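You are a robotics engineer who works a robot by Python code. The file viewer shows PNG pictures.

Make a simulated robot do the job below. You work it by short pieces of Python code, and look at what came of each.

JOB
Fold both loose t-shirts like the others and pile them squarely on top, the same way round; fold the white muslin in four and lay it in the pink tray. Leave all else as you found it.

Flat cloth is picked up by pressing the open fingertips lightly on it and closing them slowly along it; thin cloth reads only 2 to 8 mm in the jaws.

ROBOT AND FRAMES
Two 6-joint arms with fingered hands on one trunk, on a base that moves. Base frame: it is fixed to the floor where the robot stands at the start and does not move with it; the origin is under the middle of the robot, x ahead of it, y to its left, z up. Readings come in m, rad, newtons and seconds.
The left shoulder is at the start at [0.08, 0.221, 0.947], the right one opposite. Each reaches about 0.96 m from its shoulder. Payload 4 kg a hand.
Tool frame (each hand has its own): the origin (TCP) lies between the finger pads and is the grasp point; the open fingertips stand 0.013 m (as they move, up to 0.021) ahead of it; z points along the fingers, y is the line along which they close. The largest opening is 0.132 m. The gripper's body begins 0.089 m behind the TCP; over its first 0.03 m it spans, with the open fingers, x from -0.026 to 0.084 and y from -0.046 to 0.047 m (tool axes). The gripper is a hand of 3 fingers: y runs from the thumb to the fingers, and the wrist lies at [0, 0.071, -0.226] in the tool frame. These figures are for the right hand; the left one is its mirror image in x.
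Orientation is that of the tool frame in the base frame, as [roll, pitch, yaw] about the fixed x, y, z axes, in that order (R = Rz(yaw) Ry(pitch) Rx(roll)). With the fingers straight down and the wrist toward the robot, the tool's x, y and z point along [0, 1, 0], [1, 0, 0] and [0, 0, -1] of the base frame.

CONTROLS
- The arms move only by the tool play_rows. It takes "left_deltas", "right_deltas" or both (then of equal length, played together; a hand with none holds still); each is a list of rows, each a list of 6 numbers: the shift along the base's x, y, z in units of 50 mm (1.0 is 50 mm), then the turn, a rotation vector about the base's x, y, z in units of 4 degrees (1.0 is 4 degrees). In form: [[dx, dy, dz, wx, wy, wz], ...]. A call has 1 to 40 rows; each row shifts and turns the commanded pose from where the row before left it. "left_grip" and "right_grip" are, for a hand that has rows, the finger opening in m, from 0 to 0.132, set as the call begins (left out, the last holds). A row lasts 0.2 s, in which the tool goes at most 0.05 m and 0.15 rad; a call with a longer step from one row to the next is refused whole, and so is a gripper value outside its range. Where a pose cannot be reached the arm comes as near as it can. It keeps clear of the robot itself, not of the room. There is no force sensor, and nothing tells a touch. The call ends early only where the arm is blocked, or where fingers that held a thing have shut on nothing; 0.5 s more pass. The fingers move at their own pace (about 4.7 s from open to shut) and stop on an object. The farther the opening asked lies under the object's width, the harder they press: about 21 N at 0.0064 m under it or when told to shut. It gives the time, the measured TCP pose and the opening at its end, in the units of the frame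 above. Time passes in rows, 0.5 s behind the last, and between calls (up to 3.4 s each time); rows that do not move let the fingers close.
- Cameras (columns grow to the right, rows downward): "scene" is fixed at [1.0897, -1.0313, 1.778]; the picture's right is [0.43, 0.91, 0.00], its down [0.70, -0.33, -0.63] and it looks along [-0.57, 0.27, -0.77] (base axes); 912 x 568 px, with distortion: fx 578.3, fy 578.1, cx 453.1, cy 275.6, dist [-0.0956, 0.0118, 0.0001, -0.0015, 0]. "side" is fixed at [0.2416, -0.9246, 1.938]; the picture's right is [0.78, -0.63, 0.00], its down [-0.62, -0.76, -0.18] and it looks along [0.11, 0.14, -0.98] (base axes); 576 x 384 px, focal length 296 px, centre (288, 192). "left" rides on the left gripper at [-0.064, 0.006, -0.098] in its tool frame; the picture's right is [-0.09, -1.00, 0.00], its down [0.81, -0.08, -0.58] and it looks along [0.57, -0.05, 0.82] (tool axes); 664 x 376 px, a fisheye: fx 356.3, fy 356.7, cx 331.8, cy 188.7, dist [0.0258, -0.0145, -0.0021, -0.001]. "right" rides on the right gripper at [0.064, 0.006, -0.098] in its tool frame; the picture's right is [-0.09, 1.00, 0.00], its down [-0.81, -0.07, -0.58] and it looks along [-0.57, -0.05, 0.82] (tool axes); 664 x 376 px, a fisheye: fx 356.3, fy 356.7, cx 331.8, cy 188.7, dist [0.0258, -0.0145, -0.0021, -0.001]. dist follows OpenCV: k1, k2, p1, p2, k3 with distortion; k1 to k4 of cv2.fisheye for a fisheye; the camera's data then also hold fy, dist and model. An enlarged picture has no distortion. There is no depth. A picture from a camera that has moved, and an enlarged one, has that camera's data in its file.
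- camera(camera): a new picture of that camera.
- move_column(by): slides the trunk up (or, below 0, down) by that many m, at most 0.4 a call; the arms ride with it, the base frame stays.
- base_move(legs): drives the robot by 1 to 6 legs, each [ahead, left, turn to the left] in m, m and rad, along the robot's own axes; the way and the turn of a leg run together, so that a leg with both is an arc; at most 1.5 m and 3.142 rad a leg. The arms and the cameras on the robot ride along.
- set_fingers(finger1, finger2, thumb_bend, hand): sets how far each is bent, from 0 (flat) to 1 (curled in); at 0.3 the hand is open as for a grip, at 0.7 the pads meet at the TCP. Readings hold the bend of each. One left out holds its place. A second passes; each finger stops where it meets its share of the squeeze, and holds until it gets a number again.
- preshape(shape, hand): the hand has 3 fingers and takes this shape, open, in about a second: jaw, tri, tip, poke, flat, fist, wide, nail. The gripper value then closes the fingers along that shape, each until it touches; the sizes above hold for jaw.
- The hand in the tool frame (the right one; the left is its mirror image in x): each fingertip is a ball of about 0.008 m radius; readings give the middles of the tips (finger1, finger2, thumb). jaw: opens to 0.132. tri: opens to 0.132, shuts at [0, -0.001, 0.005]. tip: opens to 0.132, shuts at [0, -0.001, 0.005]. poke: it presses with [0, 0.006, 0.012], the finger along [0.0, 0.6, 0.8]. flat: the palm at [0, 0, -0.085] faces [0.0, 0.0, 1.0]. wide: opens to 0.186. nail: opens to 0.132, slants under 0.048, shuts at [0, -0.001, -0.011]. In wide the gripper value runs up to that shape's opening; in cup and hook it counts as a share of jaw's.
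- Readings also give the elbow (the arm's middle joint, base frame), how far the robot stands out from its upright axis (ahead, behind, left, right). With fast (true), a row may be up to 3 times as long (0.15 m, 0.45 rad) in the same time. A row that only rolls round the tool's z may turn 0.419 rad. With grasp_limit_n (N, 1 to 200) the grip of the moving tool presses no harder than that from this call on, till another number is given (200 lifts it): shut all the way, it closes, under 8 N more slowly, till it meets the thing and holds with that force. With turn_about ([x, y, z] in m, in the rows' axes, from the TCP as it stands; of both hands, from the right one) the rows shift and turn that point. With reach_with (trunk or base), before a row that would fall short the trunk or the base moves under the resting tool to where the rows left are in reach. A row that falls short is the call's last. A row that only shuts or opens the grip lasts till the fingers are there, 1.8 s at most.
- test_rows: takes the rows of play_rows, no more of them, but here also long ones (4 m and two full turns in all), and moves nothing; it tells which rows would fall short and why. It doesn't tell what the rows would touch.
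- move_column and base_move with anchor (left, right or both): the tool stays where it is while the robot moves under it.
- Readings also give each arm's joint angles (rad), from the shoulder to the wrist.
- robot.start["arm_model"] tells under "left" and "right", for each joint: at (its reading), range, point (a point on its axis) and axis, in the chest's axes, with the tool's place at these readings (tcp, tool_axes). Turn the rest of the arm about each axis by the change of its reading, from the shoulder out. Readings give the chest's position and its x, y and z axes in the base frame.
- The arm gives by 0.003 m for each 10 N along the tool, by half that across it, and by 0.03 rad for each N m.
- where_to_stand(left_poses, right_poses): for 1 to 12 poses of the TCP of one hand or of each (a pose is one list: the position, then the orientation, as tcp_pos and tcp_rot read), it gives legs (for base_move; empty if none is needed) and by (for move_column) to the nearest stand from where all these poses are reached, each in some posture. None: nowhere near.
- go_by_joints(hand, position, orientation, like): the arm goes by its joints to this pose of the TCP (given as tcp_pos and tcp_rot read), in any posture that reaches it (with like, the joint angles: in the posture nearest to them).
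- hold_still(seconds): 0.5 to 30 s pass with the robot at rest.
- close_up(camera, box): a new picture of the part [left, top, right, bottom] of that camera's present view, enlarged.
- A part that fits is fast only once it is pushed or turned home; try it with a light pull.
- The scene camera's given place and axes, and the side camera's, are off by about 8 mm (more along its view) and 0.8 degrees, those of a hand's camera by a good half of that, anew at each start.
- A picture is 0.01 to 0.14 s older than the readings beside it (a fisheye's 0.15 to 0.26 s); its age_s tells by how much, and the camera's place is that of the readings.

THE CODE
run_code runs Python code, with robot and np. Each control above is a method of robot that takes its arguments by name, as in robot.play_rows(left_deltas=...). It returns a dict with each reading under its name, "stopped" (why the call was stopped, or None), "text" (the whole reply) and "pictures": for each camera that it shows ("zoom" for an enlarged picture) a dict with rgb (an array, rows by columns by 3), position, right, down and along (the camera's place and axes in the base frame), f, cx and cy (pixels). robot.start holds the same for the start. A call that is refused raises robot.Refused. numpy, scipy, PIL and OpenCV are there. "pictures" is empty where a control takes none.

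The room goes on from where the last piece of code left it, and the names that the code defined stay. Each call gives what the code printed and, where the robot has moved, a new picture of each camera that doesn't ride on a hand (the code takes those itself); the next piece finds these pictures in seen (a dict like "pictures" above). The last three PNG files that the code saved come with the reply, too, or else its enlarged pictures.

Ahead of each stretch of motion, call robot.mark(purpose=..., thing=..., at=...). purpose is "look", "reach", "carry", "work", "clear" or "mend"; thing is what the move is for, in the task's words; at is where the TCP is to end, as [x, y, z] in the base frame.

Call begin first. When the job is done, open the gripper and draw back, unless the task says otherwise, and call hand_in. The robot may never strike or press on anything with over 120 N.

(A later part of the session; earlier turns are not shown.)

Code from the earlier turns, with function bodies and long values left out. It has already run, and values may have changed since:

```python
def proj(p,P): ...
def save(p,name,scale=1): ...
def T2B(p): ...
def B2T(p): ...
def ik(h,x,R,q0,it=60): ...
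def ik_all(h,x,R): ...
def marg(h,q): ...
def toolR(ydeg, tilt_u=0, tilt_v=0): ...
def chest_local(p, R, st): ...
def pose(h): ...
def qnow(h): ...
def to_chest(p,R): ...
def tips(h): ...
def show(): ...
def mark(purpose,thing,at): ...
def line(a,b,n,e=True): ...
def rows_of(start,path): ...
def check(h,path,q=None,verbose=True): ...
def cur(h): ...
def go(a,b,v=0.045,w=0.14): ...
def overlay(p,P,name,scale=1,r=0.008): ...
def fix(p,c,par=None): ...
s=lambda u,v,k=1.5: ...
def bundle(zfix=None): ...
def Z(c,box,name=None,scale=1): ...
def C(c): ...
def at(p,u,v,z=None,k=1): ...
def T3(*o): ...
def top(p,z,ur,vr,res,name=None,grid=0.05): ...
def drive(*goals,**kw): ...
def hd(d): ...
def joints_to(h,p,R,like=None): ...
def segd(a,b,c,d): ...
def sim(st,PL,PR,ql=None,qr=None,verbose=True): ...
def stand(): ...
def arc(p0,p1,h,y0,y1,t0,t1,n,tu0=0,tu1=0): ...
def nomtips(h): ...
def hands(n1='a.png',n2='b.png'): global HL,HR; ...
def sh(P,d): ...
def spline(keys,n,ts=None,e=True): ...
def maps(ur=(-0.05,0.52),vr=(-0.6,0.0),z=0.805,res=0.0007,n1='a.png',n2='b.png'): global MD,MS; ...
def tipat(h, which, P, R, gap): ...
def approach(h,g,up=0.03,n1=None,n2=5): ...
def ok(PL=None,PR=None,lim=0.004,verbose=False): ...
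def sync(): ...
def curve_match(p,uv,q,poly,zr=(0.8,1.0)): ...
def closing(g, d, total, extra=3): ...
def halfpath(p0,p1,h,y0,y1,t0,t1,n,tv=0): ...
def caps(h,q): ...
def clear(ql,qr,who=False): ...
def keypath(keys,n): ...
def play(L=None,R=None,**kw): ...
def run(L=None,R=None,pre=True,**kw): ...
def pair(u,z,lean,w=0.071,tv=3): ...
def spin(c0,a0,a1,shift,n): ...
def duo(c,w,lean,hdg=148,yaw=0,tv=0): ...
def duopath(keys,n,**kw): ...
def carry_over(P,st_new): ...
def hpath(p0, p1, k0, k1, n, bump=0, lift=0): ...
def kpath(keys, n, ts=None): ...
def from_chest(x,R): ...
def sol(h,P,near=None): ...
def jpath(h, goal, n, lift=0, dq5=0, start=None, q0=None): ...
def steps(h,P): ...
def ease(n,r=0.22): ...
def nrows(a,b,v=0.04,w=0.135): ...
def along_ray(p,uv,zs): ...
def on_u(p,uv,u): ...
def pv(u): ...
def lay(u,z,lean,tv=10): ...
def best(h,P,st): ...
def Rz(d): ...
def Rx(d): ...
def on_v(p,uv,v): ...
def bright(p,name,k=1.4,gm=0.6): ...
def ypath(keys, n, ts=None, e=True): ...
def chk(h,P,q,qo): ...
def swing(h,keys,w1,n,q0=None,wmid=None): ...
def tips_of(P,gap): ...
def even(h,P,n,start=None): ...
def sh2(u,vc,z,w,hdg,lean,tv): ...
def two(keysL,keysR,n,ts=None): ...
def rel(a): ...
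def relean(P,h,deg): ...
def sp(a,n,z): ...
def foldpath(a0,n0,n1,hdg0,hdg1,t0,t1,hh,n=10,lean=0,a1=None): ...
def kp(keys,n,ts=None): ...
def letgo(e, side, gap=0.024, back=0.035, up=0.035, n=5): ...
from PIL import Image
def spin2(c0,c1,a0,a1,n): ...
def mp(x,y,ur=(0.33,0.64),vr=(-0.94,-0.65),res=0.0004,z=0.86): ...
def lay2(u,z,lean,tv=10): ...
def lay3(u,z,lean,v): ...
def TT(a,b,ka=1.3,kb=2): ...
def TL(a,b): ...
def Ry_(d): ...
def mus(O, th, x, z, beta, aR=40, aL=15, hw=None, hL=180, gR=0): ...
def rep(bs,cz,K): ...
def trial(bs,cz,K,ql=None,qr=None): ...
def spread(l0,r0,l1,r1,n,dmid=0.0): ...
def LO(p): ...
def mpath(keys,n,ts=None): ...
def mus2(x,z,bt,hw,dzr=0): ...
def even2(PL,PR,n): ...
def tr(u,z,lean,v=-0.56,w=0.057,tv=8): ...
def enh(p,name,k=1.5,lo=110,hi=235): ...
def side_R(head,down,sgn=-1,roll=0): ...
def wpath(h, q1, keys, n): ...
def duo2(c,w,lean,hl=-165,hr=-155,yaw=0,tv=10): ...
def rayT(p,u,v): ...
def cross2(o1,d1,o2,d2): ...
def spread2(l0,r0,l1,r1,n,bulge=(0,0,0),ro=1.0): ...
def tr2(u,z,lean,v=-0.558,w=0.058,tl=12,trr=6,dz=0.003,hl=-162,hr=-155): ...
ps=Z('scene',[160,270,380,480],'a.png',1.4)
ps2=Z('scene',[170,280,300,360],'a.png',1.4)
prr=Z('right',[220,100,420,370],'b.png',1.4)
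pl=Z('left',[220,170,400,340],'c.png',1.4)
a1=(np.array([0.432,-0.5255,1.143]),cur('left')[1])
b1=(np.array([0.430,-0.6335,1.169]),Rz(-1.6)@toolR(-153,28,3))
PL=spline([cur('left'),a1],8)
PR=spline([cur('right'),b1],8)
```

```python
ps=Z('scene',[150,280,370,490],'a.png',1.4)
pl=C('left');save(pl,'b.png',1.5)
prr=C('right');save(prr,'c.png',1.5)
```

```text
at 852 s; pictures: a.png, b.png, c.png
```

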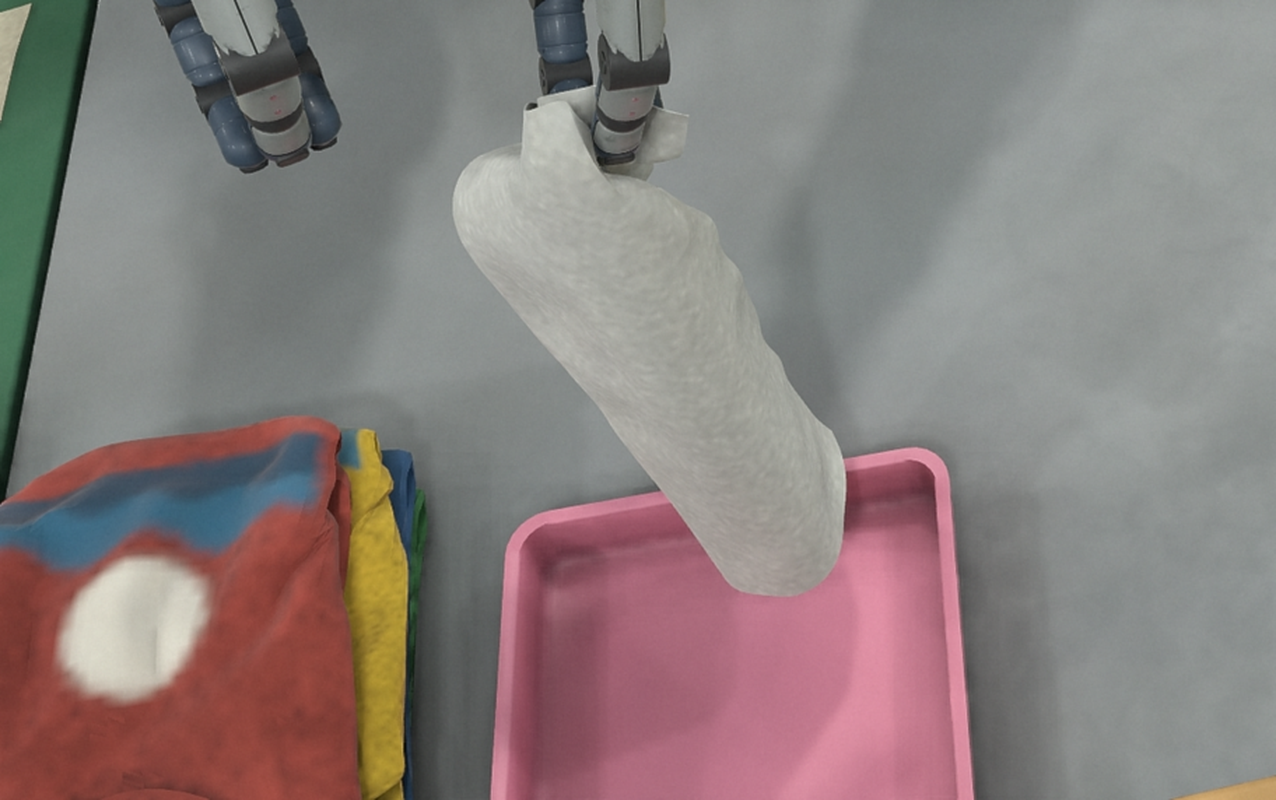

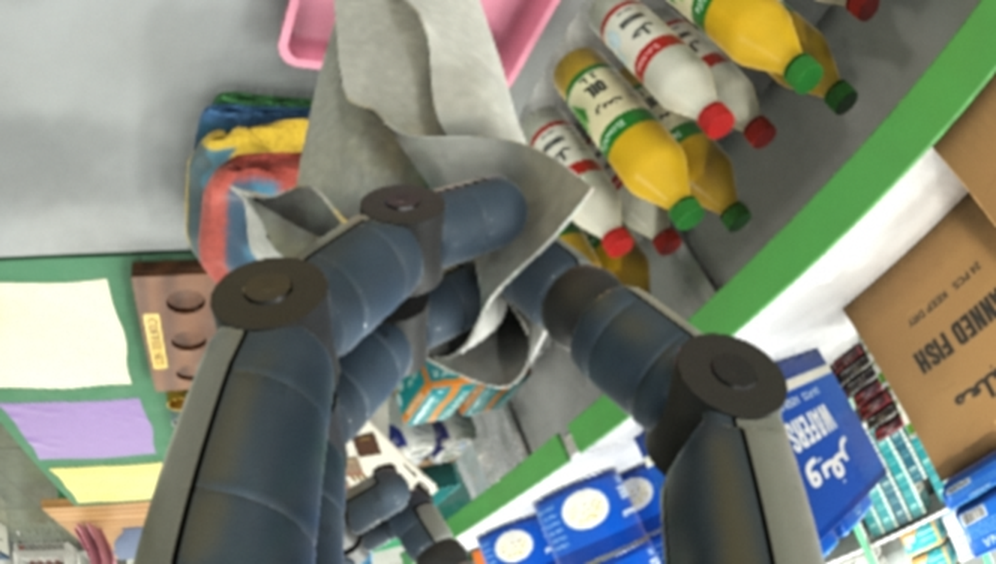

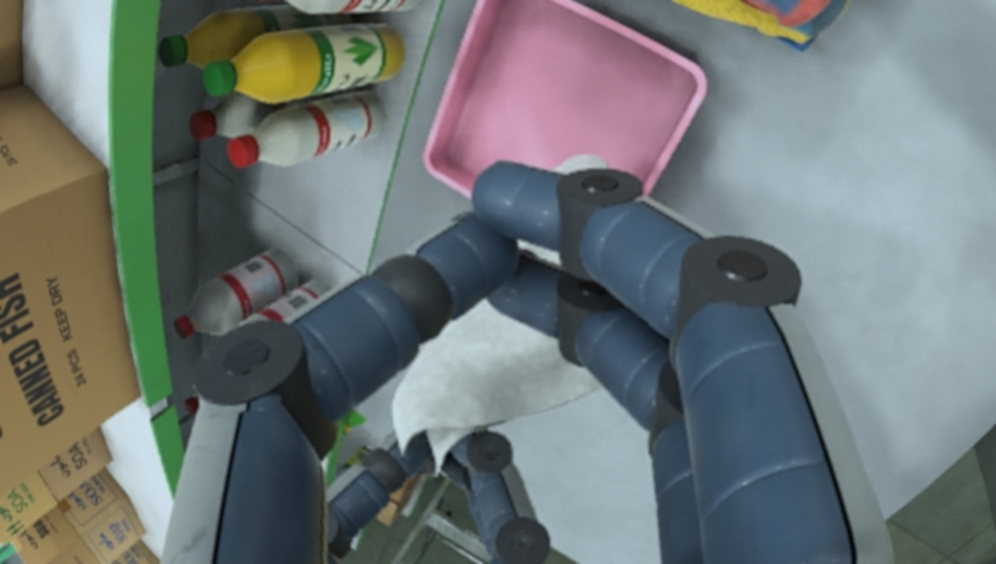

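```python
pl=Z('left',[120,70,280,230],'a.png',1.4)
prr=Z('right',[240,150,440,340],'b.png',1.3)
psd=Z('side',[390,190,470,280],'c.png',1.6)
```

```text
at 857 s; pictures: a.png, b.png, c.png
```

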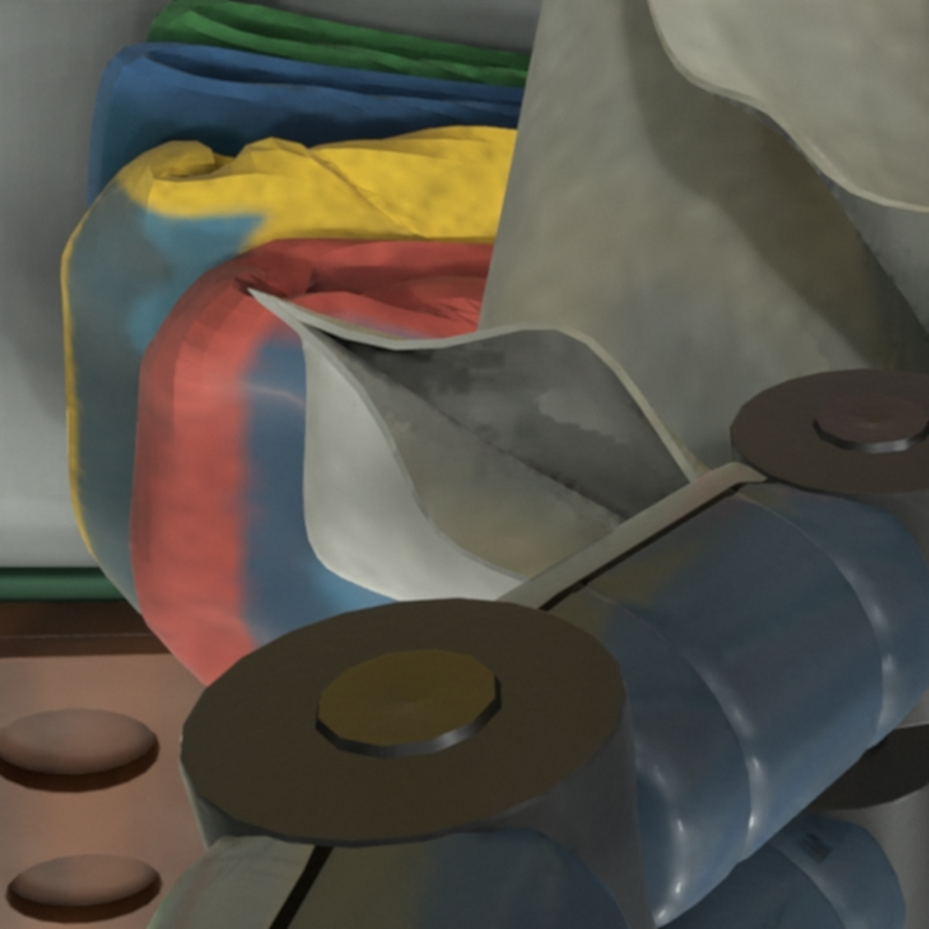

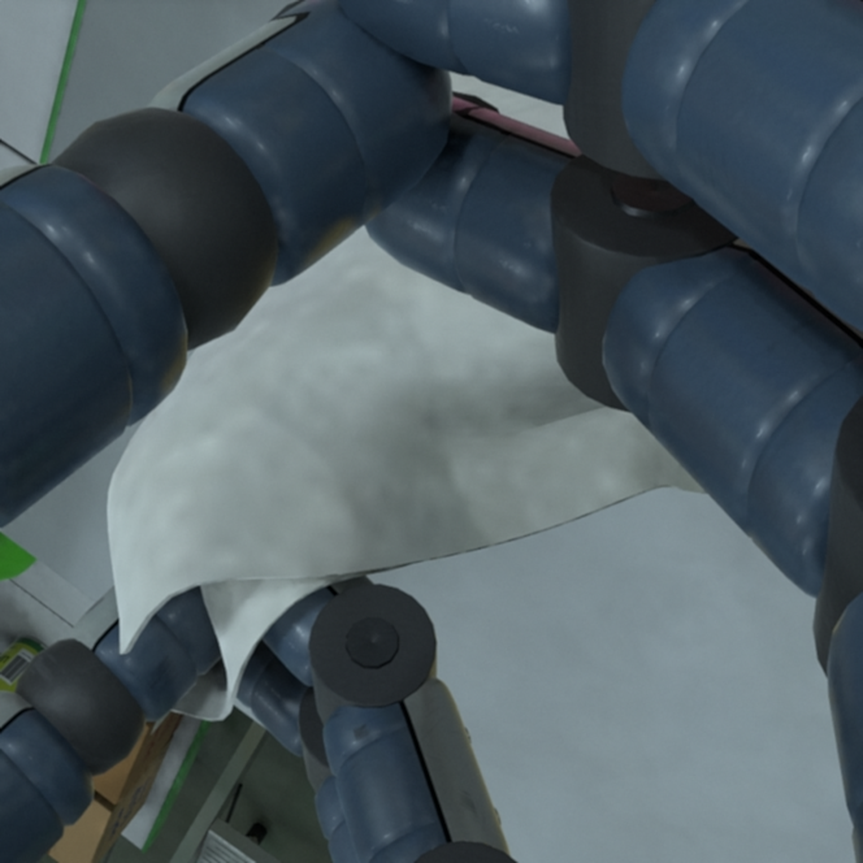

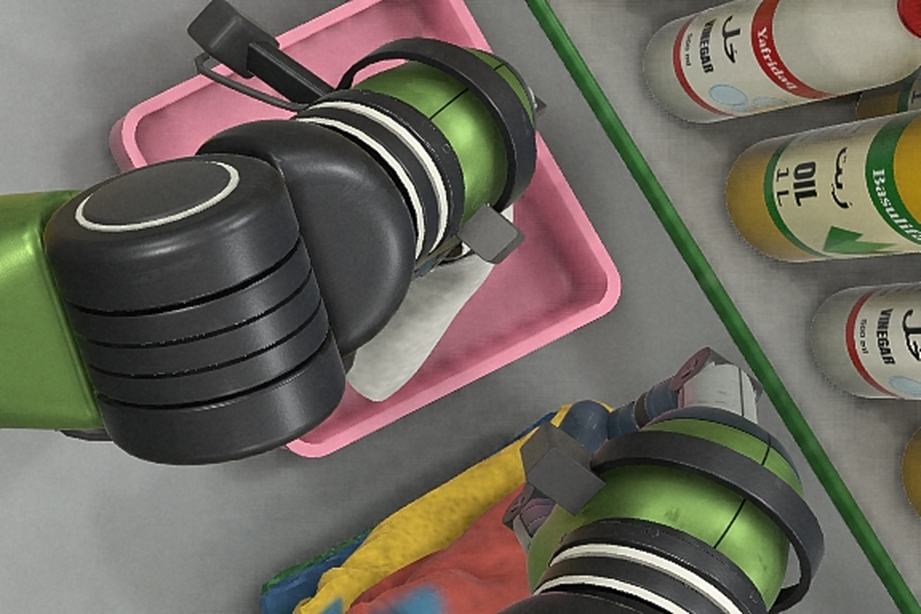

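```python
print('kink',T3((pl,*s(320,560,1.4)),(prr,*s(670,487,1.3))),T3((pl,*s(320,560,1.4)),(psd,*s(378,400,1.6))))
o,d=rayT(pl,*s(250,290,1.4));print(o,d)
Lp=cur('left')[0]
for z in np.arange(1.03,1.10,0.01):
    X=o+d*(z-o[2])/d[2];print(np.round(X,4),round(np.linalg.norm(X-Lp),4),np.round(proj(psd,T2B(X)[None])*1.6),np.round(proj(prr,T2B(X)[None])*1.3))
polyr=[s(x,y,1.3) for x,y in [(200,583),(330,575),(420,562),(520,538),(600,510),(670,487),(705,492)]]
for uv in [(400,600),(350,580),(320,560),(305,500)]:
    print(uv,curve_match(pl,s(*uv,1.4),prr,polyr,(1.03,1.15)))
```

```text
kink (array([ 0.3866, -0.5624,  1.1035]), 0.0037) (array([ 0.3909, -0.6049,  1.0684]), 0.003)
[ 0.36850716 -0.44819645  1.20357235] [ 0.06580152 -0.65423774 -0.75342096]
[ 0.3837 -0.5989  1.03  ] 0.1432 [[312. 396.]] [[935. 113.]]
[ 0.3828 -0.5902  1.04  ] 0.1312 [[309. 379.]] [[902. 180.]]
[ 0.3819 -0.5816  1.05  ] 0.1196 [[306. 362.]] [[867. 248.]]
[ 0.381  -0.5729  1.06  ] 0.1083 [[303. 344.]] [[832. 319.]]
[ 0.3802 -0.5642  1.07  ] 0.0975 [[300. 326.]] [[796. 391.]]
[ 0.3793 -0.5555  1.08  ] 0.0874 [[296. 308.]] [[758. 465.]]
[ 0.3784 -0.5468  1.09  ] 0.0783 [[293. 289.]] [[720. 542.]]
[ 0.3776 -0.5381  1.1   ] 0.0705 [[290. 270.]] [[680. 621.]]
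(400, 600) (array([ 0.3889, -0.5651,  1.1058]), np.float64(0.7))
(350, 580) (array([ 0.3853, -0.565 ,  1.1037]), np.float64(4.5))
(320, 560) (array([ 0.3832, -0.5643,  1.1022]), np.float64(16.1))
(305, 500) (array([ 0.3822, -0.561 ,  1.0986]), np.float64(18.6))
at 857 s; pictures: none, as the robot has not moved
```

```python
G=np.array([0.392,-0.57,1.07]);ql=qnow('left')
for sg in (1,-1):
  for head in (-15,0,15,30):
    for down in (5,20,35):
        R_=side_R(head,down,sg);out=[]
        for d in (0.05,0):
            S=[q for q in ik_all('right',*to_chest(G-d*R_[:,2],R_))]
            S=[q for q in S if q[4]<0] or S
            out.append([(np.round(q,2).tolist(),round(float(marg('right',q)),2),round(float(clear(ql,q)),3)) for q in S][:1])
        print(sg,head,down,out)
```

```text
1 -15 5 [[([-0.8, 0.16, 1.72, -1.55, -1.73, -0.36], 0.24, -0.042)], [([-0.71, 0.23, 1.61, -1.52, -1.64, -0.32], 0.33, -0.005)]]
1 -15 20 [[([-0.77, 0.24, 1.83, -1.4, -1.82, -0.69], 0.15, -0.076)], [([-0.69, 0.29, 1.7, -1.35, -1.73, -0.63], 0.24, -0.038)]]
1 -15 35 [[([-0.71, 0.36, 1.86, -1.28, -1.95, -0.98], 0.02, -0.091)], [([-0.64, 0.38, 1.72, -1.21, -1.87, -0.89], 0.1, -0.052)]]
1 0 5 [[([-0.72, -0.01, 1.92, -1.44, -1.4, -0.42], 0.57, -0.012)], [([-0.64, 0.09, 1.79, -1.42, -1.33, -0.4], 0.64, 0.003)]]
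1 0 20 [[([-0.69, 0.09, 2.03, -1.24, -1.54, -0.8], 0.43, -0.043)], [([-0.62, 0.16, 1.88, -1.21, -1.46, -0.75], 0.51, -0.031)]]
1 0 35 [[([-0.64, 0.24, 2.04, -1.11, -1.74, -1.13], 0.23, -0.066)], [([-0.59, 0.28, 1.89, -1.07, -1.65, -1.05], 0.32, -0.055)]]
1 15 5 [[([-0.55, -0.14, 2.05, -1.26, -1.01, -0.51], 0.51, 0.052)], [([-0.52, -0.01, 1.91, -1.25, -0.98, -0.51], 0.65, 0.045)]]
1 15 20 [[([-0.54, -0.03, 2.16, -0.99, -1.24, -0.98], 0.4, 0.022)], [([-0.51, 0.07, 2.0, -0.99, -1.18, -0.93], 0.57, 0.014)]]
1 15 35 [[([-0.52, 0.14, 2.17, -0.86, -1.52, -1.32], 0.4, -0.005)], [([-0.5, 0.19, 2.0, -0.86, -1.43, -1.24], 0.54, -0.015)]]
1 30 5 [[([-0.32, -0.19, 2.1, -0.87, -0.6, -0.82], 0.47, 0.082)], [([-0.36, -0.06, 1.96, -0.92, -0.62, -0.77], 0.6, 0.062)]]
1 30 20 [[([-0.34, -0.08, 2.21, -0.59, -0.95, -1.29], 0.35, 0.069)], [([-0.37, 0.02, 2.05, -0.65, -0.92, -1.22], 0.51, 0.059)]]
1 30 35 [[([-0.36, 0.1, 2.23, -0.53, -1.32, -1.57], 0.34, 0.048)], [([-0.38, 0.15, 2.06, -0.57, -1.24, -1.49], 0.5, 0.03)]]
-1 -15 5 [[([-0.57, -0.13, 2.05, -0.2, -0.42, 1.82], 0.52, 0.047)], [([-0.47, -0.03, 1.94, 0.04, -0.4, 1.59], 0.63, 0.049)]]
-1 -15 20 [[([-0.54, -0.03, 2.17, -0.03, -0.83, 1.82], 0.4, 0.025)], [([-0.45, 0.04, 2.03, 0.09, -0.77, 1.72], 0.54, 0.027)]]
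-1 -15 35 [[([-0.47, 0.12, 2.2, 0.11, -1.21, 1.91], 0.37, 0.008)], [([-0.41, 0.16, 2.05, 0.18, -1.11, 1.83], 0.51, 0.011)]]
-1 0 5 [[([-0.34, -0.18, 2.1, 0.82, -0.57, 0.87], 0.47, 0.071)], [([-0.3, -0.06, 1.96, 0.88, -0.6, 0.81], 0.6, 0.059)]]
-1 0 20 [[([-0.33, -0.08, 2.21, 0.55, -0.93, 1.33], 0.35, 0.057)], [([-0.29, 0.02, 2.05, 0.61, -0.9, 1.25], 0.51, 0.038)]]
-1 0 35 [[([-0.3, 0.1, 2.23, 0.5, -1.31, 1.59], 0.34, 0.027)], [([-0.27, 0.15, 2.06, 0.54, -1.22, 1.51], 0.5, 0.02)]]
-1 15 5 [[([-0.11, -0.14, 2.06, 1.24, -0.98, 0.53], 0.5, 0.077)], [([-0.13, -0.02, 1.92, 1.23, -0.95, 0.52], 0.65, 0.061)]]
-1 15 20 [[([-0.12, -0.04, 2.17, 0.97, -1.21, 1.0], 0.4, 0.063)], [([-0.14, 0.06, 2.0, 0.97, -1.15, 0.95], 0.56, 0.048)]]
-1 15 35 [[([-0.13, 0.14, 2.18, 0.84, -1.5, 1.34], 0.39, 0.044)], [([-0.15, 0.19, 2.01, 0.84, -1.41, 1.26], 0.56, 0.029)]]
-1 30 5 [[([0.06, -0.02, 1.94, 1.43, -1.37, 0.42], 0.6, 0.082)], [([-0.01, 0.08, 1.8, 1.41, -1.3, 0.4], 0.67, 0.062)]]
-1 30 20 [[([0.04, 0.07, 2.04, 1.22, -1.52, 0.82], 0.45, 0.069)], [([-0.03, 0.15, 1.89, 1.2, -1.44, 0.77], 0.53, 0.058)]]
-1 30 35 [[([-0.01, 0.23, 2.06, 1.09, -1.72, 1.15], 0.25, 0.056)], [([-0.06, 0.27, 1.9, 1.05, -1.63, 1.07], 0.34, 0.037)]]
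at 857 s; pictures: none, as the robot has not moved
```

```python
G=np.array([0.395,-0.585,1.062])
RG=side_R(-15,8,-1)
PRE=(G-0.062*RG[:,2]+[0,-0.004,0],RG)
q1=sol('right',PRE);print(np.round(q1,2),clear(ql,q1,True))
P,Q=wpath('right',q1,[cur('right')[0],(0.375,-0.645,1.125),(0.335,-0.615,1.085),PRE[0]],18);P[-1]=PRE
print([round(clear(ql,q),3) for q in Q],steps('right',P))
st_=stand()
for hr in (-20,-40,-60):
  for k in [(0.435,1.15,28),(0.616,0.947,36),(0.616,0.947,48),(0.475,0.85,12)]:
    a=(np.array([k[0],-0.52,k[1]]),toolR(-162,k[2],-12));b=(np.array([k[0],-0.63,k[1]]),toolR(hr,k[2],6))
    A=[q for q in ik_all('left',*chest_local(*a,st_)) if q[4]>0];B=[q for q in ik_all('right',*chest_local(*b,st_)) if q[4]<0]
    print(hr,k,[np.round(q,2) for q in B],[round(clear(q,r),3) for q in A for r in B])
```

```text
[-0.53 -0.16  2.1  -0.09 -0.48  1.75] (np.float64(0.05902276325318588), 1, 2)
[np.float64(0.045), np.float64(0.044), np.float64(0.043), np.float64(0.044), np.float64(0.047), np.float64(0.05), np.float64(0.053), np.float64(0.049), np.float64(0.049), np.float64(0.051), np.float64(0.056), np.float64(0.061), np.float64(0.062), np.float64(0.061), np.float64(0.061), np.float64(0.059), np.float64(0.059), np.float64(0.059)] (np.float64(0.015), np.float64(0.097))
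-20 (0.435, 1.15, 28) [] []
-20 (0.616, 0.947, 36) [] []
-20 (0.616, 0.947, 48) [array([-0.13,  0.99,  0.46,  0.32, -1.29,  0.24])] [np.float64(0.018)]
-20 (0.475, 0.85, 12) [] []
-40 (0.435, 1.15, 28) [] []
-40 (0.616, 0.947, 36) [] []
-40 (0.616, 0.947, 48) [array([-0.1 ,  0.94,  0.54,  0.55, -1.25,  0.42])] [np.float64(0.036)]
-40 (0.475, 0.85, 12) [] []
-60 (0.435, 1.15, 28) [] []
-60 (0.616, 0.947, 36) [] []
-60 (0.616, 0.947, 48) [array([-0.08,  0.87,  0.63,  0.75, -1.17,  0.61])] [np.float64(0.045)]
-60 (0.475, 0.85, 12) [array([-0.08,  0.87,  0.48,  0.7 , -1.55,  0.9 ])] [np.float64(0.049)]
at 857 s; pictures: none, as the robot has not moved
```

```python
for uv in [(347,372),(360,392),(378,400),(395,390),(420,360),(450,320),(490,270)]:
    print(uv,[at(psd,*uv,z=z,k=1.6) for z in (1.04,1.07)])
o,d=rayT(pl,*s(620,520,1.4))
print('crease ray',[np.round(o+d*(z-o[2])/d[2],3) for z in (1.04,1.05,1.06,1.07,1.08)])
o,d=rayT(pl,*s(485,310,1.4))
print('fold edge ray',[np.round(o+d*(z-o[2])/d[2],3) for z in (1.0,1.02,1.04,1.05)])
l0=cur('left')
for yaw in (40,60,80,100):
    l=(l0[0]+[0,0,0.01],Rz(yaw)@l0[1]);A=[q for q in ik_all('left',*to_chest(*l)) if q[4]>0]
    if not A: print(yaw,'none');continue
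    Gy=l[0]+Rz(yaw)@(np.array([0.39,-0.588,1.06])-l0[0]);print('yaw',yaw,np.round(A[0],2),np.round(Gy,3))
    for head in (10,20,30,40):
        row=[]
        for down in (0,15):
            R_=side_R(head,down,1)
            for d_ in (0.05,0):
                B=[q for q in ik_all('right',*to_chest(Gy-d_*R_[:,2],R_)) if q[4]<0]
                row.append(round(float(clear(A[0],B[0])),3) if B else None)
        print('   head',head,row)
```

```text
(347, 372) [array([ 0.3988, -0.595 ,  1.04  ]), array([ 0.3879, -0.5895,  1.07  ])]
(360, 392) [array([ 0.3994, -0.6049,  1.04  ]), array([ 0.3884, -0.5992,  1.07  ])]
(378, 400) [array([ 0.4046, -0.6114,  1.04  ]), array([ 0.3934, -0.6054,  1.07  ])]
(395, 390) [array([ 0.4134, -0.6111,  1.04  ]), array([ 0.402 , -0.6051,  1.07  ])]
(420, 360) [array([ 0.4299, -0.6051,  1.04  ]), array([ 0.4179, -0.5993,  1.07  ])]
(450, 320) [array([ 0.4508, -0.5962,  1.04  ]), array([ 0.438 , -0.5907,  1.07  ])]
(490, 270) [array([ 0.478 , -0.5856,  1.04  ]), array([ 0.4644, -0.5805,  1.07  ])]
crease ray [array([ 0.429, -0.627,  1.04 ]), array([ 0.426, -0.616,  1.05 ]), array([ 0.422, -0.605,  1.06 ]), array([ 0.418, -0.594,  1.07 ]), array([ 0.414, -0.583,  1.08 ])]
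fold edge ray [array([ 0.417, -0.625,  1.   ]), array([ 0.412, -0.608,  1.02 ]), array([ 0.407, -0.59 ,  1.04 ]), array([ 0.405, -0.582,  1.05 ])]
yaw 40 [-0.59  0.69  1.6   2.01  1.72  1.22] [ 0.44 -0.6   1.07]
   head 10 [0.032, 0.043, -0.02, -0.002]
   head 20 [0.065, 0.063, 0.015, 0.017]
   head 30 [0.086, 0.077, 0.054, 0.044]
   head 40 [0.091, 0.078, 0.078, 0.07]
yaw 60 [-0.61  0.82  1.34  1.84  1.95  1.45] [ 0.465 -0.593  1.07 ]
   head 10 [0.037, 0.052, -0.023, 0.003]
   head 20 [0.062, 0.062, 0.002, 0.013]
   head 30 [0.078, 0.07, 0.033, 0.031]
   head 40 [0.082, 0.075, 0.063, 0.052]
80 none
100 none
at 857 s; pictures: none, as the robot has not moved
```

```python
l0=cur('left');l1=(l0[0]+[-0.005,0,0.012],Rz(40)@l0[1])
Gy=l1[0]+Rz(40)@(np.array([0.394,-0.594,1.06])-l0[0]);print(Gy)
for roll in (-25,0,25):
    R_=side_R(30,6,1,roll);print(roll,np.round(R_[:,1],2),[np.round(q,2) for q in ik_all('right',*to_chest(Gy,R_))],[np.round(q,2) for q in ik_all('right',*to_chest(Gy-0.065*R_[:,2],R_))])
```

```text
[ 0.44192126 -0.60239997  1.072     ]
-25 [-0.49  0.76 -0.42] [array([-0.22,  0.03,  1.79, -1.38, -0.28, -0.66]), array([-0.22,  0.03,  1.79,  1.76,  0.29,  2.48])] [array([-0.15, -0.12,  1.97, -1.19, -0.23, -0.84]), array([-0.15, -0.12,  1.97,  1.95,  0.23,  2.3 ])]
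0 [-0.5   0.87  0.  ] [array([-0.24,  0.05,  1.86, -0.75, -0.55, -0.93]), array([-0.24,  0.05,  1.86,  2.39,  0.55,  2.21])] [array([-0.18, -0.1 ,  2.05, -0.62, -0.54, -1.06]), array([-0.18, -0.1 ,  2.05,  2.52,  0.54,  2.08])]
25 [-0.41  0.81  0.42] [array([-0.23,  0.09,  1.91, -0.41, -0.84, -0.89]), array([-0.23,  0.09,  1.91,  2.73,  0.84,  2.25])] [array([-0.16, -0.06,  2.1 , -0.33, -0.86, -0.98]), array([-0.16, -0.06,  2.1 ,  2.82,  0.86,  2.16])]
at 857 s; pictures: none, as the robot has not moved
```

```python
RG=side_R(30,7,1,-20)
PRE=(Gy-0.07*RG[:,2],RG)
q1=[q for q in ik_all('right',*to_chest(*PRE)) if q[4]>0][0];print(np.round(q1,2))
n=20
PR,Q=wpath('right',q1,[cur('right')[0],(0.405,-0.675,1.135),(0.375,-0.665,1.095),PRE[0]],n);PR[-1]=PRE
PL=[l0]*6+spline([l0,l1],n-6)
q=qnow('left');QL=[]
for p in PL: q=ik('left',*to_chest(*p),q)[0];QL.append(q)
cl=[round(clear(a,b),3) for a,b in zip(QL,Q)];print(cl,steps('right',PR),steps('left',PL))
print(np.round(Q[::3],2))
t=robot.test_rows(left_deltas=rows_of(cur('left'),PL),right_deltas=rows_of(cur('right'),PR))['text'];print(t[:200])
if t.startswith('every row') and min(cl)>0.025:
    mark('mend','white muslin',Gy)
    r=play(L=PL,R=PR,rg=0.045)
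```

```text
[-0.16 -0.13  2.02  2.23  0.3   2.08]
[np.float64(0.049), np.float64(0.056), np.float64(0.067), np.float64(0.083), np.float64(0.099), np.float64(0.107), np.float64(0.113), np.float64(0.115), np.float64(0.115), np.float64(0.113), np.float64(0.111), np.float64(0.108), np.float64(0.106), np.float64(0.102), np.float64(0.099), np.float64(0.095), np.float64(0.091), np.float64(0.089), np.float64(0.087), np.float64(0.087)] (np.float64(0.011), np.float64(0.12)) (np.float64(0.001), np.float64(0.061))
[[-0.16  0.49  2.03  0.22 -1.34  2.83]
 [-0.05  0.35  2.1   0.46 -1.15  2.74]
 [ 0.08  0.17  2.1   0.83 -0.84  2.6 ]
 [ 0.11 -0.    2.06  1.21 -0.53  2.46]
 [ 0.04 -0.11  2.02  1.59 -0.22  2.32]
 [-0.08 -0.14  2.    1.96  0.08  2.18]
 [-0.15 -0.13  2.01  2.21  0.28  2.09]]
every row is in reach
left fingertips at the last pose, as now bent (base frame): [[0.564, -1.086, 1.145], [0.577, -1.105, 1.151], [0.576, -1.089, 1.152]]
right fingertips at the last pose, as now ben
t 866.1 stopped None base [-0.241 -0.508] -2.8 chest z 1.3899
  left [ 0.4283 -0.5248  1.1551] y [-0.45 -0.81 -0.38] z [ 0.48  0.14 -0.86] gap 0.0 q [-0.59  0.68  1.62  2.    1.74  1.21] tipz [1.1453 1.1507 1.1528]
  right [ 0.3827 -0.6375  1.0792] y [-0.51  0.79 -0.34] z [ 0.86  0.5  -0.12] gap 0.0451 q [-0.16 -0.13  2.01  2.22  0.3   2.09] tipz [1.0565 1.0794 1.09  ]
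at 866 s; pictures: scene, side
```

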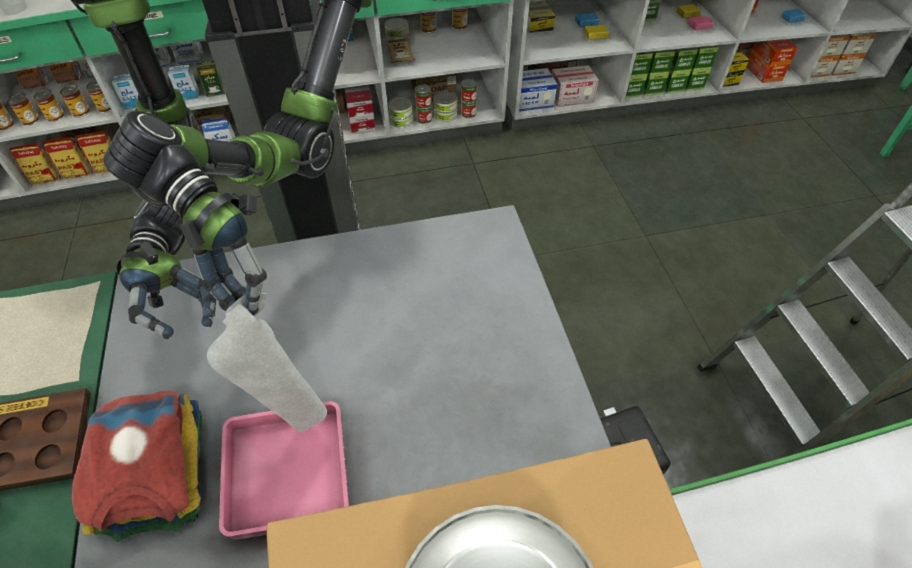

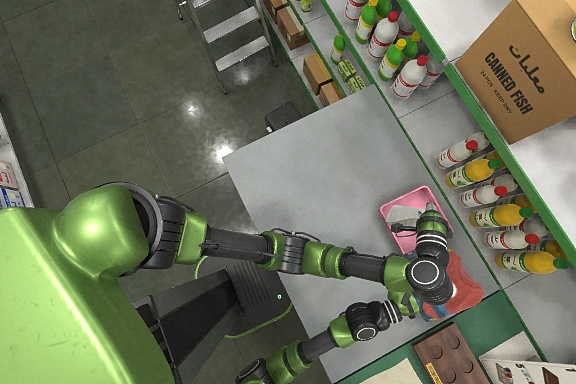

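```python
pl=Z('left',[100,50,300,250],'a.png',1.4)
prr=Z('right',[190,40,470,320]);Image.fromarray(prr['rgb']).rotate(180).resize((996,996),Image.LANCZOS).save('b.png')
p0=C('right');Image.fromarray(p0['rgb']).rotate(180).resize((1162,658),Image.LANCZOS).save('c.png')
```

```text
at 871 s; pictures: a.png, b.png, c.png
```

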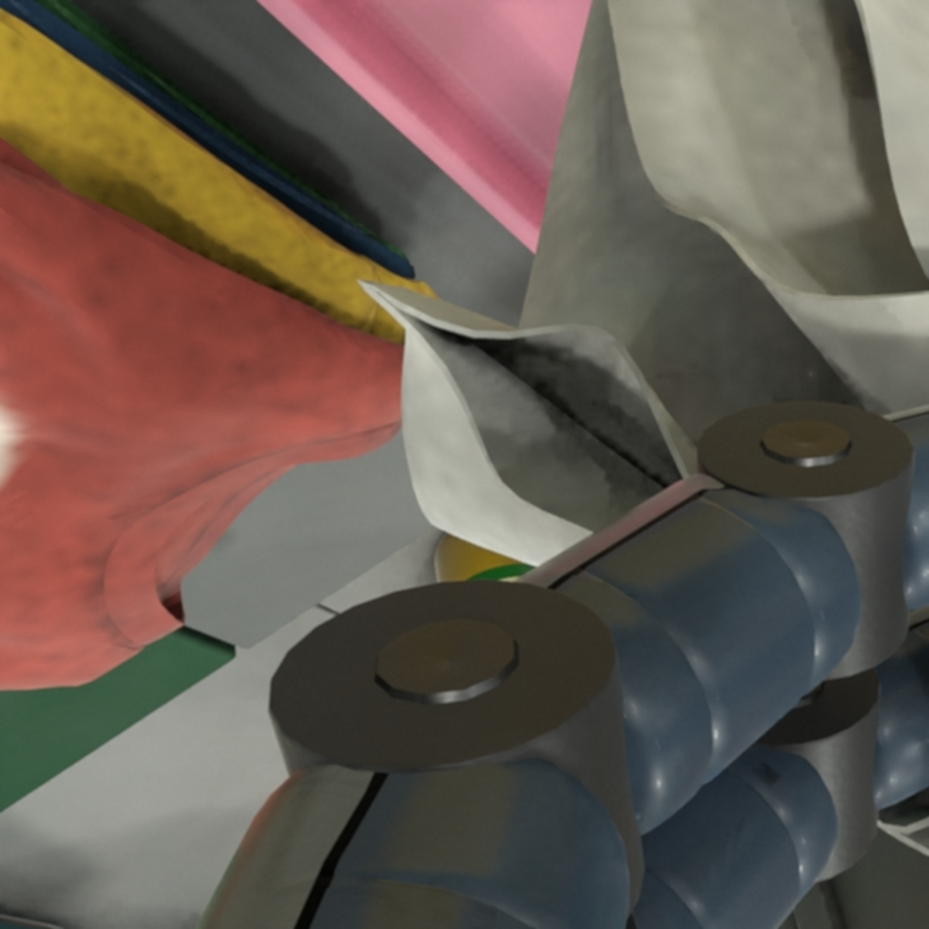

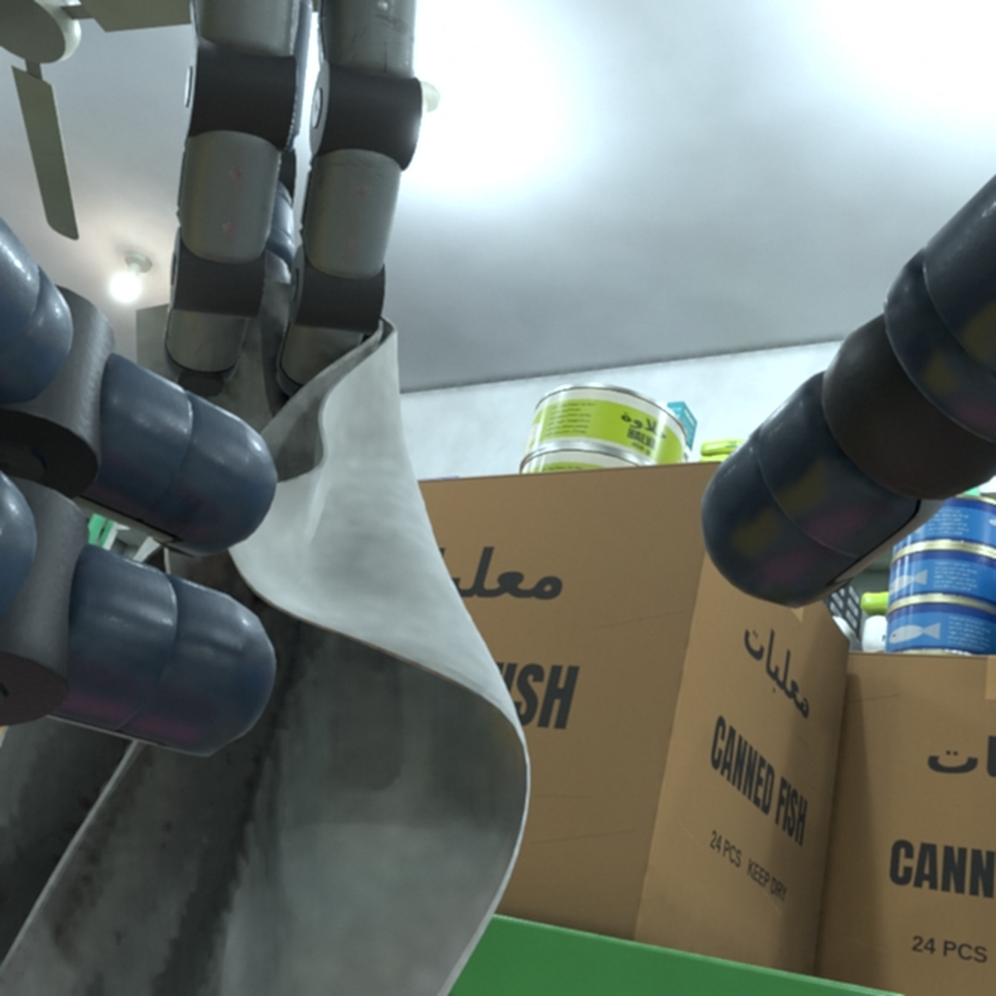

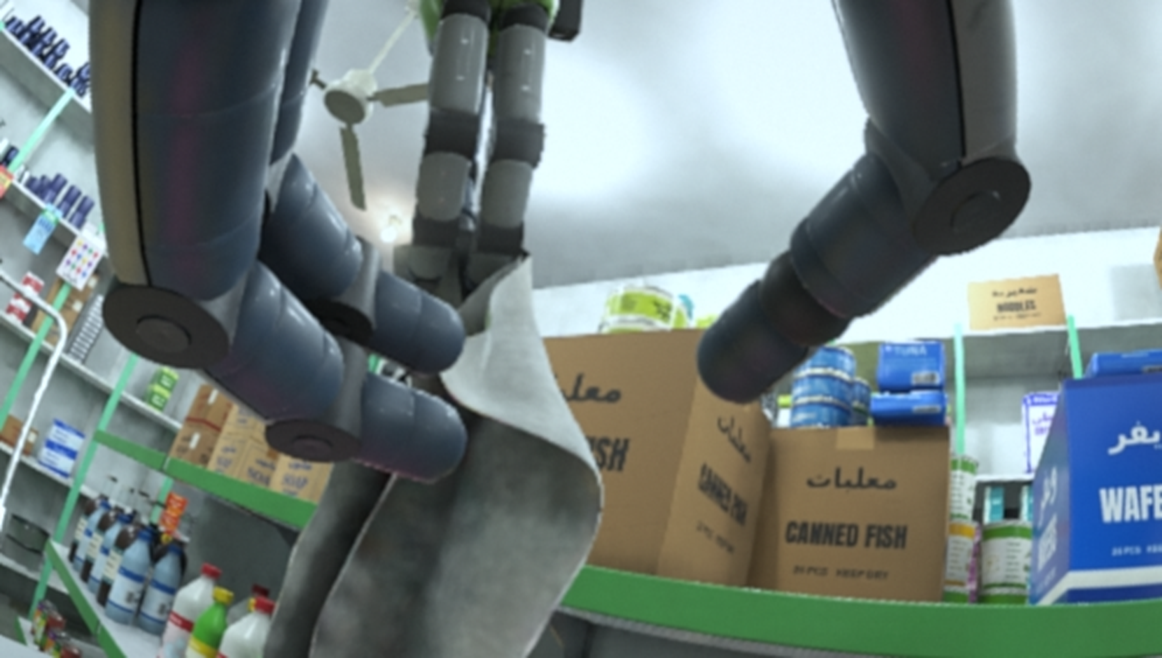

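```python
def rr(x,y,k=1.5,n=664): return (n-1-x/k,n-1-y/k)
fe=[(200,500),(232,555),(262,598),(320,628),(420,665),(495,705),(528,765),(520,850),(490,920)]
poly=[rr(*p) for p in fe]
for uv in [(360,283),(410,325),(450,340),(500,360),(570,415),(670,480)]:
    print(uv,curve_match(pl,s(*uv,1.4),prr,poly,(1.02,1.13)))
ne=[rr(*p) for p in [(215,500),(280,480),(320,465),(325,400),(380,335)]]
for uv in [(403,400),(412,480),(430,520),(500,552)]:
    print('near edge',uv,curve_match(pl,s(*uv,1.4),prr,ne,(1.04,1.15)))
ps=Z('scene',[170,290,290,390],'a.png',1.2)
```

```text
(360, 283) (array([ 0.4082, -0.5786,  1.0834]), np.float64(0.0))
(410, 325) (array([ 0.4158, -0.5791,  1.0834]), np.float64(0.0))
(450, 340) (array([ 0.4196, -0.577 ,  1.0845]), np.float64(0.3))
(500, 360) (array([ 0.4248, -0.5746,  1.0856]), np.float64(0.4))
(570, 415) (array([ 0.4355, -0.5737,  1.0878]), np.float64(0.4))
(670, 480) (array([ 0.451 , -0.5707,  1.0911]), np.float64(0.2))
near edge (403, 400) (array([ 0.4088, -0.5756,  1.104 ]), np.float64(0.1))
near edge (412, 480) (array([ 0.4101, -0.577 ,  1.1136]), np.float64(0.1))
near edge (430, 520) (array([ 0.4102, -0.5757,  1.1199]), np.float64(0.7))
near edge (500, 552) (array([ 0.4142, -0.5715,  1.1246]), np.float64(0.1))
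at 871 s; pictures: a.png
```

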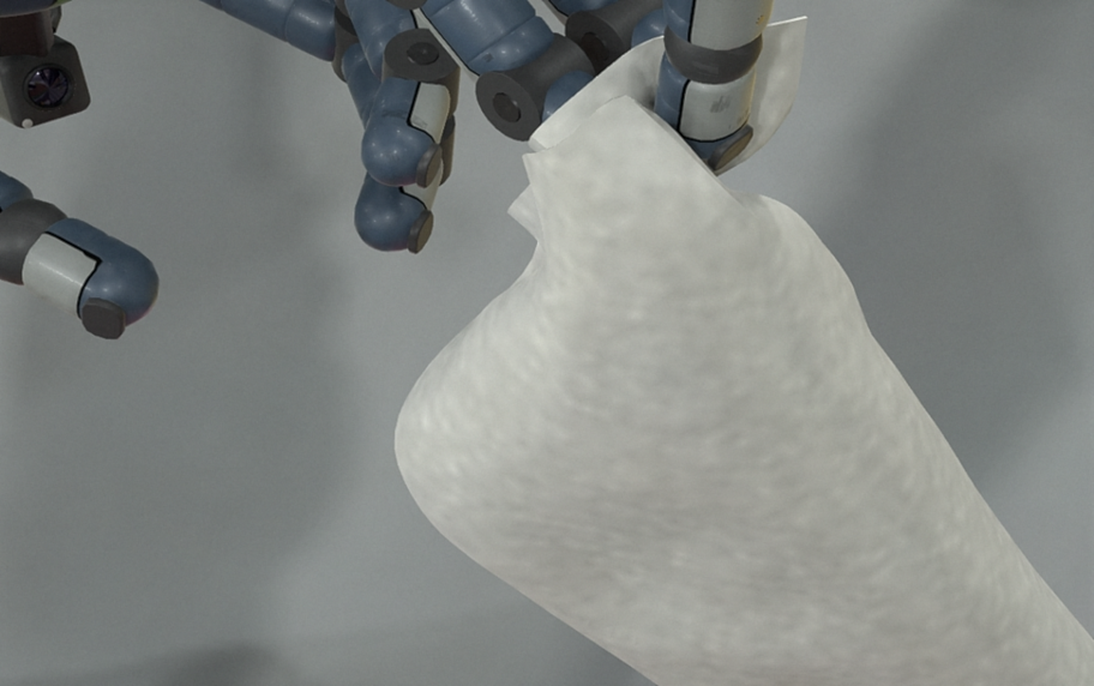

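```python
sp=[s(x,y,1.2) for x,y in [(510,210),(535,240),(535,262),(490,305),(450,345),(420,380),(395,440),(420,510),(480,565),(640,675)]]
print('tip',T3((pl,*s(360,283,1.4)),(ps,*s(510,210,1.2))))
for uv in fe[1:]:
    print(uv,curve_match(prr,rr(*uv),ps,sp,(1.025,1.11)))
for X in [(0.408,-0.5786,1.083),(0.425,-0.575,1.0856),(0.451,-0.571,1.091),(0.41,-0.5757,1.12)]:
    print(X,np.round(proj(ps,T2B(X)[None])*1.2))
print(B2T(prr['position']))
```

```text
tip (array([ 0.4032, -0.5783,  1.0925]), 0.0042)
(232, 555) (array([ 0.3963, -0.5845,  1.0834]), np.float64(0.2))
(262, 598) (array([ 0.4078, -0.5803,  1.0823]), np.float64(0.1))
(320, 628) (array([ 0.4137, -0.5877,  1.0804]), np.float64(0.8))
(420, 665) (array([ 0.4247, -0.5985,  1.0797]), np.float64(0.0))
(495, 705) (array([ 0.4344, -0.6064,  1.0778]), np.float64(0.9))
(528, 765) (array([ 0.5107, -0.5641,  1.0908]), np.float64(0.0))
(520, 850) (array([ 0.4365, -0.615 ,  1.0584]), np.float64(0.2))
(490, 920) (array([ 0.4777, -0.5857,  1.054 ]), np.float64(0.3))
(0.408, -0.5786, 1.083) [[542. 256.]]
(0.425, -0.575, 1.0856) [[554. 311.]]
(0.451, -0.571, 1.091) [[563. 397.]]
(0.41, -0.5757, 1.12) [[501. 164.]]
[ 0.3008693  -0.70254071  1.032309  ]
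at 871 s; pictures: none, as the robot has not moved
```

```python
l0=cur('left')
for uv in [(480,335),(590,328),(620,345),(690,470)]:
    o,d=rayT(pl,*s(*uv,1.4));print(uv,[np.round(o+d*(z-o[2])/d[2],3) for z in (1.09,1.10,1.11,1.12)])
for yaw in (0,12,20):
  for dv in (0,0.05):
    l=(l0[0]+[0,dv,0],Rz(yaw)@l0[1]);A=[q for q in ik_all('left',*to_chest(*l)) if q[4]>0]
    if not A: print(yaw,'none');continue
    Gy=l[0]+Rz(yaw)@(np.array([0.426,-0.592,1.094])-l0[0]);print('yaw',yaw,dv,np.round(A[0],2),np.round(Gy,3))
    for head in (0,10,20):
        row=[]
        for down in (-15,-5):
            R_=side_R(head,down,1,-25)
            B=[q for q in ik_all('right',*to_chest(Gy,R_)) if q[4]>0]
            row.append((np.round(B[0],2).tolist(),np.round(clear(A[0],B[0],True),3).tolist()) if B else None)
        print('   head',head,row)
```

```text
(480, 335) [array([ 0.417, -0.571,  1.09 ]), array([ 0.41 , -0.566,  1.1  ]), array([ 0.403, -0.561,  1.11 ]), array([ 0.396, -0.556,  1.12 ])]
(590, 328) [array([ 0.425, -0.562,  1.09 ]), array([ 0.417, -0.557,  1.1  ]), array([ 0.41 , -0.553,  1.11 ]), array([ 0.402, -0.549,  1.12 ])]
(620, 345) [array([ 0.429, -0.561,  1.09 ]), array([ 0.421, -0.557,  1.1  ]), array([ 0.413, -0.552,  1.11 ]), array([ 0.405, -0.548,  1.12 ])]
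(690, 470) [array([ 0.453, -0.568,  1.09 ]), array([ 0.443, -0.563,  1.1  ]), array([ 0.433, -0.559,  1.11 ]), array([ 0.423, -0.554,  1.12 ])]
yaw 0 0 [-0.59  0.68  1.62  2.    1.73  1.21] [ 0.426 -0.592  1.094]
   head 0 [None, ([-0.54, 0.12, 1.62, 1.27, 1.12, 2.82], [0.05, 1.0, 2.0])]
   head 10 [None, ([-0.46, 0.06, 1.7, 1.28, 0.88, 2.89], [0.053, 4.0, 4.0])]
   head 20 [([-0.37, 0.05, 1.6, 0.95, 0.76, -2.88], [0.056, 4.0, 4.0]), ([-0.37, 0.02, 1.74, 1.25, 0.63, 3.0], [0.054, 4.0, 4.0])]
yaw 0 0.05 [-0.51  0.62  1.74  2.05  1.71  1.13] [ 0.426 -0.542  1.094]
   head 0 [None, ([-0.64, 0.19, 1.53, 1.26, 1.22, 2.81], [0.038, 1.0, 2.0])]
   head 10 [None, ([-0.57, 0.12, 1.63, 1.27, 0.99, 2.87], [0.045, 1.0, 2.0])]
   head 20 [([-0.48, 0.1, 1.54, 0.99, 0.86, -2.96], [0.056, 4.0, 4.0]), ([-0.48, 0.07, 1.69, 1.26, 0.74, 2.96], [0.054, 4.0, 4.0])]
yaw 12 0 [-0.61  0.76  1.47  1.89  1.87  1.35] [ 0.44  -0.591  1.094]
   head 0 [None, ([-0.53, 0.16, 1.58, 1.27, 1.12, 2.84], [0.05, 5.0, 4.0])]
   head 10 [None, ([-0.45, 0.09, 1.66, 1.27, 0.88, 2.9], [0.052, 5.0, 4.0])]
   head 20 [([-0.36, 0.09, 1.56, 0.94, 0.76, -2.87], [0.054, 4.0, 4.0]), None]
yaw 12 0.05 [-0.54  0.69  1.6   1.91  1.83  1.26] [ 0.44  -0.541  1.094]
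   head 0 [None, ([-0.62, 0.23, 1.49, 1.26, 1.21, 2.83], [0.039, 0.0, 1.0])]
   head 10 [None, ([-0.55, 0.15, 1.58, 1.27, 0.98, 2.88], [0.048, 1.0, 2.0])]
   head 20 [([-0.47, 0.13, 1.5, 0.98, 0.86, -2.94], [0.054, 4.0, 4.0]), ([-0.47, 0.1, 1.65, 1.25, 0.73, 2.97], [0.053, 4.0, 4.0])]
yaw 20 0 [-0.61  0.82  1.36  1.84  1.96  1.44] [ 0.449 -0.588  1.094]
   head 0 [None, ([-0.52, 0.18, 1.54, 1.26, 1.11, 2.84], [0.049, 5.0, 4.0])]
   head 10 [None, ([-0.45, 0.12, 1.63, 1.27, 0.87, 2.91], [0.05, 5.0, 4.0])]
   head 20 [([-0.36, 0.11, 1.53, 0.93, 0.76, -2.86], [0.053, 4.0, 4.0]), None]
yaw 20 0.05 [-0.54  0.74  1.5   1.85  1.93  1.35] [ 0.449 -0.538  1.094]
   head 0 [None, ([-0.61, 0.25, 1.45, 1.25, 1.21, 2.84], [0.039, 0.0, 1.0])]
   head 10 [None, ([-0.55, 0.18, 1.55, 1.26, 0.98, 2.89], [0.05, 5.0, 4.0])]
   head 20 [([-0.47, 0.16, 1.46, 0.97, 0.86, -2.93], [0.053, 4.0, 4.0]), ([-0.47, 0.13, 1.62, 1.25, 0.73, 2.98], [0.052, 5.0, 4.0])]
at 871 s; pictures: none, as the robot has not moved
```

```python
ql=qnow('left');G=np.array([0.424,-0.592,1.095])
for head in (-10,-20,-30):
  for down in (-8,0):
    for roll in (-25,-12):
        R_=side_R(head,down,1,roll);row=[]
        for d_ in (0.045,0):
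            B=[q for q in ik_all('right',*to_chest(G-d_*R_[:,2],R_)) if q[4]>0]
            row.append((np.round(B[0],2).tolist(),np.round(clear(ql,B[0],True),3).tolist()) if B else None)
        print(head,down,roll,row)
```

```text
-10 -8 -25 [([-0.66, 0.12, 1.58, 1.2, 1.43, 2.81], [0.033, 0.0, 1.0]), ([-0.59, 0.21, 1.48, 1.2, 1.37, 2.84], [0.047, 0.0, 1.0])]
-10 -8 -12 [([-0.67, 0.13, 1.61, 1.34, 1.47, 2.92], [0.022, 0.0, 1.0]), ([-0.6, 0.22, 1.51, 1.35, 1.4, 2.95], [0.037, 1.0, 1.0])]
-10 0 -25 [([-0.67, 0.11, 1.69, 1.33, 1.39, 2.6], [0.006, 1.0, 2.0]), ([-0.6, 0.2, 1.58, 1.34, 1.33, 2.64], [0.029, 1.0, 1.0])]
-10 0 -12 [([-0.68, 0.13, 1.72, 1.46, 1.46, 2.71], [-0.004, 1.0, 2.0]), ([-0.61, 0.21, 1.61, 1.48, 1.4, 2.75], [0.019, 1.0, 1.0])]
-20 -8 -25 [([-0.71, 0.24, 1.42, 1.18, 1.64, 2.76], [0.02, 0.0, 1.0]), ([-0.63, 0.31, 1.34, 1.18, 1.58, 2.8], [0.033, 0.0, 1.0])]
-20 -8 -12 [([-0.72, 0.25, 1.45, 1.31, 1.68, 2.91], [0.01, 0.0, 1.0]), ([-0.64, 0.32, 1.37, 1.32, 1.61, 2.94], [0.025, 0.0, 1.0])]
-20 0 -25 [([-0.72, 0.23, 1.54, 1.28, 1.61, 2.58], [-0.002, 0.0, 1.0]), ([-0.64, 0.3, 1.44, 1.3, 1.54, 2.63], [0.019, 1.0, 1.0])]
-20 0 -12 [([-0.72, 0.25, 1.56, 1.41, 1.68, 2.72], [-0.01, 0.0, 1.0]), ([-0.65, 0.32, 1.47, 1.43, 1.6, 2.76], [0.01, 1.0, 1.0])]
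-30 -8 -25 [([-0.73, 0.37, 1.23, 1.16, 1.85, 2.74], [0.007, 0.0, 1.0]), ([-0.65, 0.43, 1.16, 1.17, 1.78, 2.78], [0.021, 0.0, 1.0])]
-30 -8 -12 [([-0.74, 0.38, 1.26, 1.29, 1.89, 2.91], [-0.002, 0.0, 1.0]), ([-0.66, 0.44, 1.19, 1.31, 1.81, 2.95], [0.014, 0.0, 1.0])]
-30 0 -25 [([-0.74, 0.36, 1.35, 1.25, 1.81, 2.57], [-0.01, 0.0, 1.0]), ([-0.66, 0.42, 1.27, 1.27, 1.74, 2.62], [0.009, 1.0, 1.0])]
-30 0 -12 [([-0.74, 0.38, 1.37, 1.37, 1.87, 2.75], [-0.017, 0.0, 1.0]), ([-0.66, 0.43, 1.29, 1.4, 1.8, 2.79], [0.001, 1.0, 1.0])]
at 871 s; pictures: none, as the robot has not moved
```

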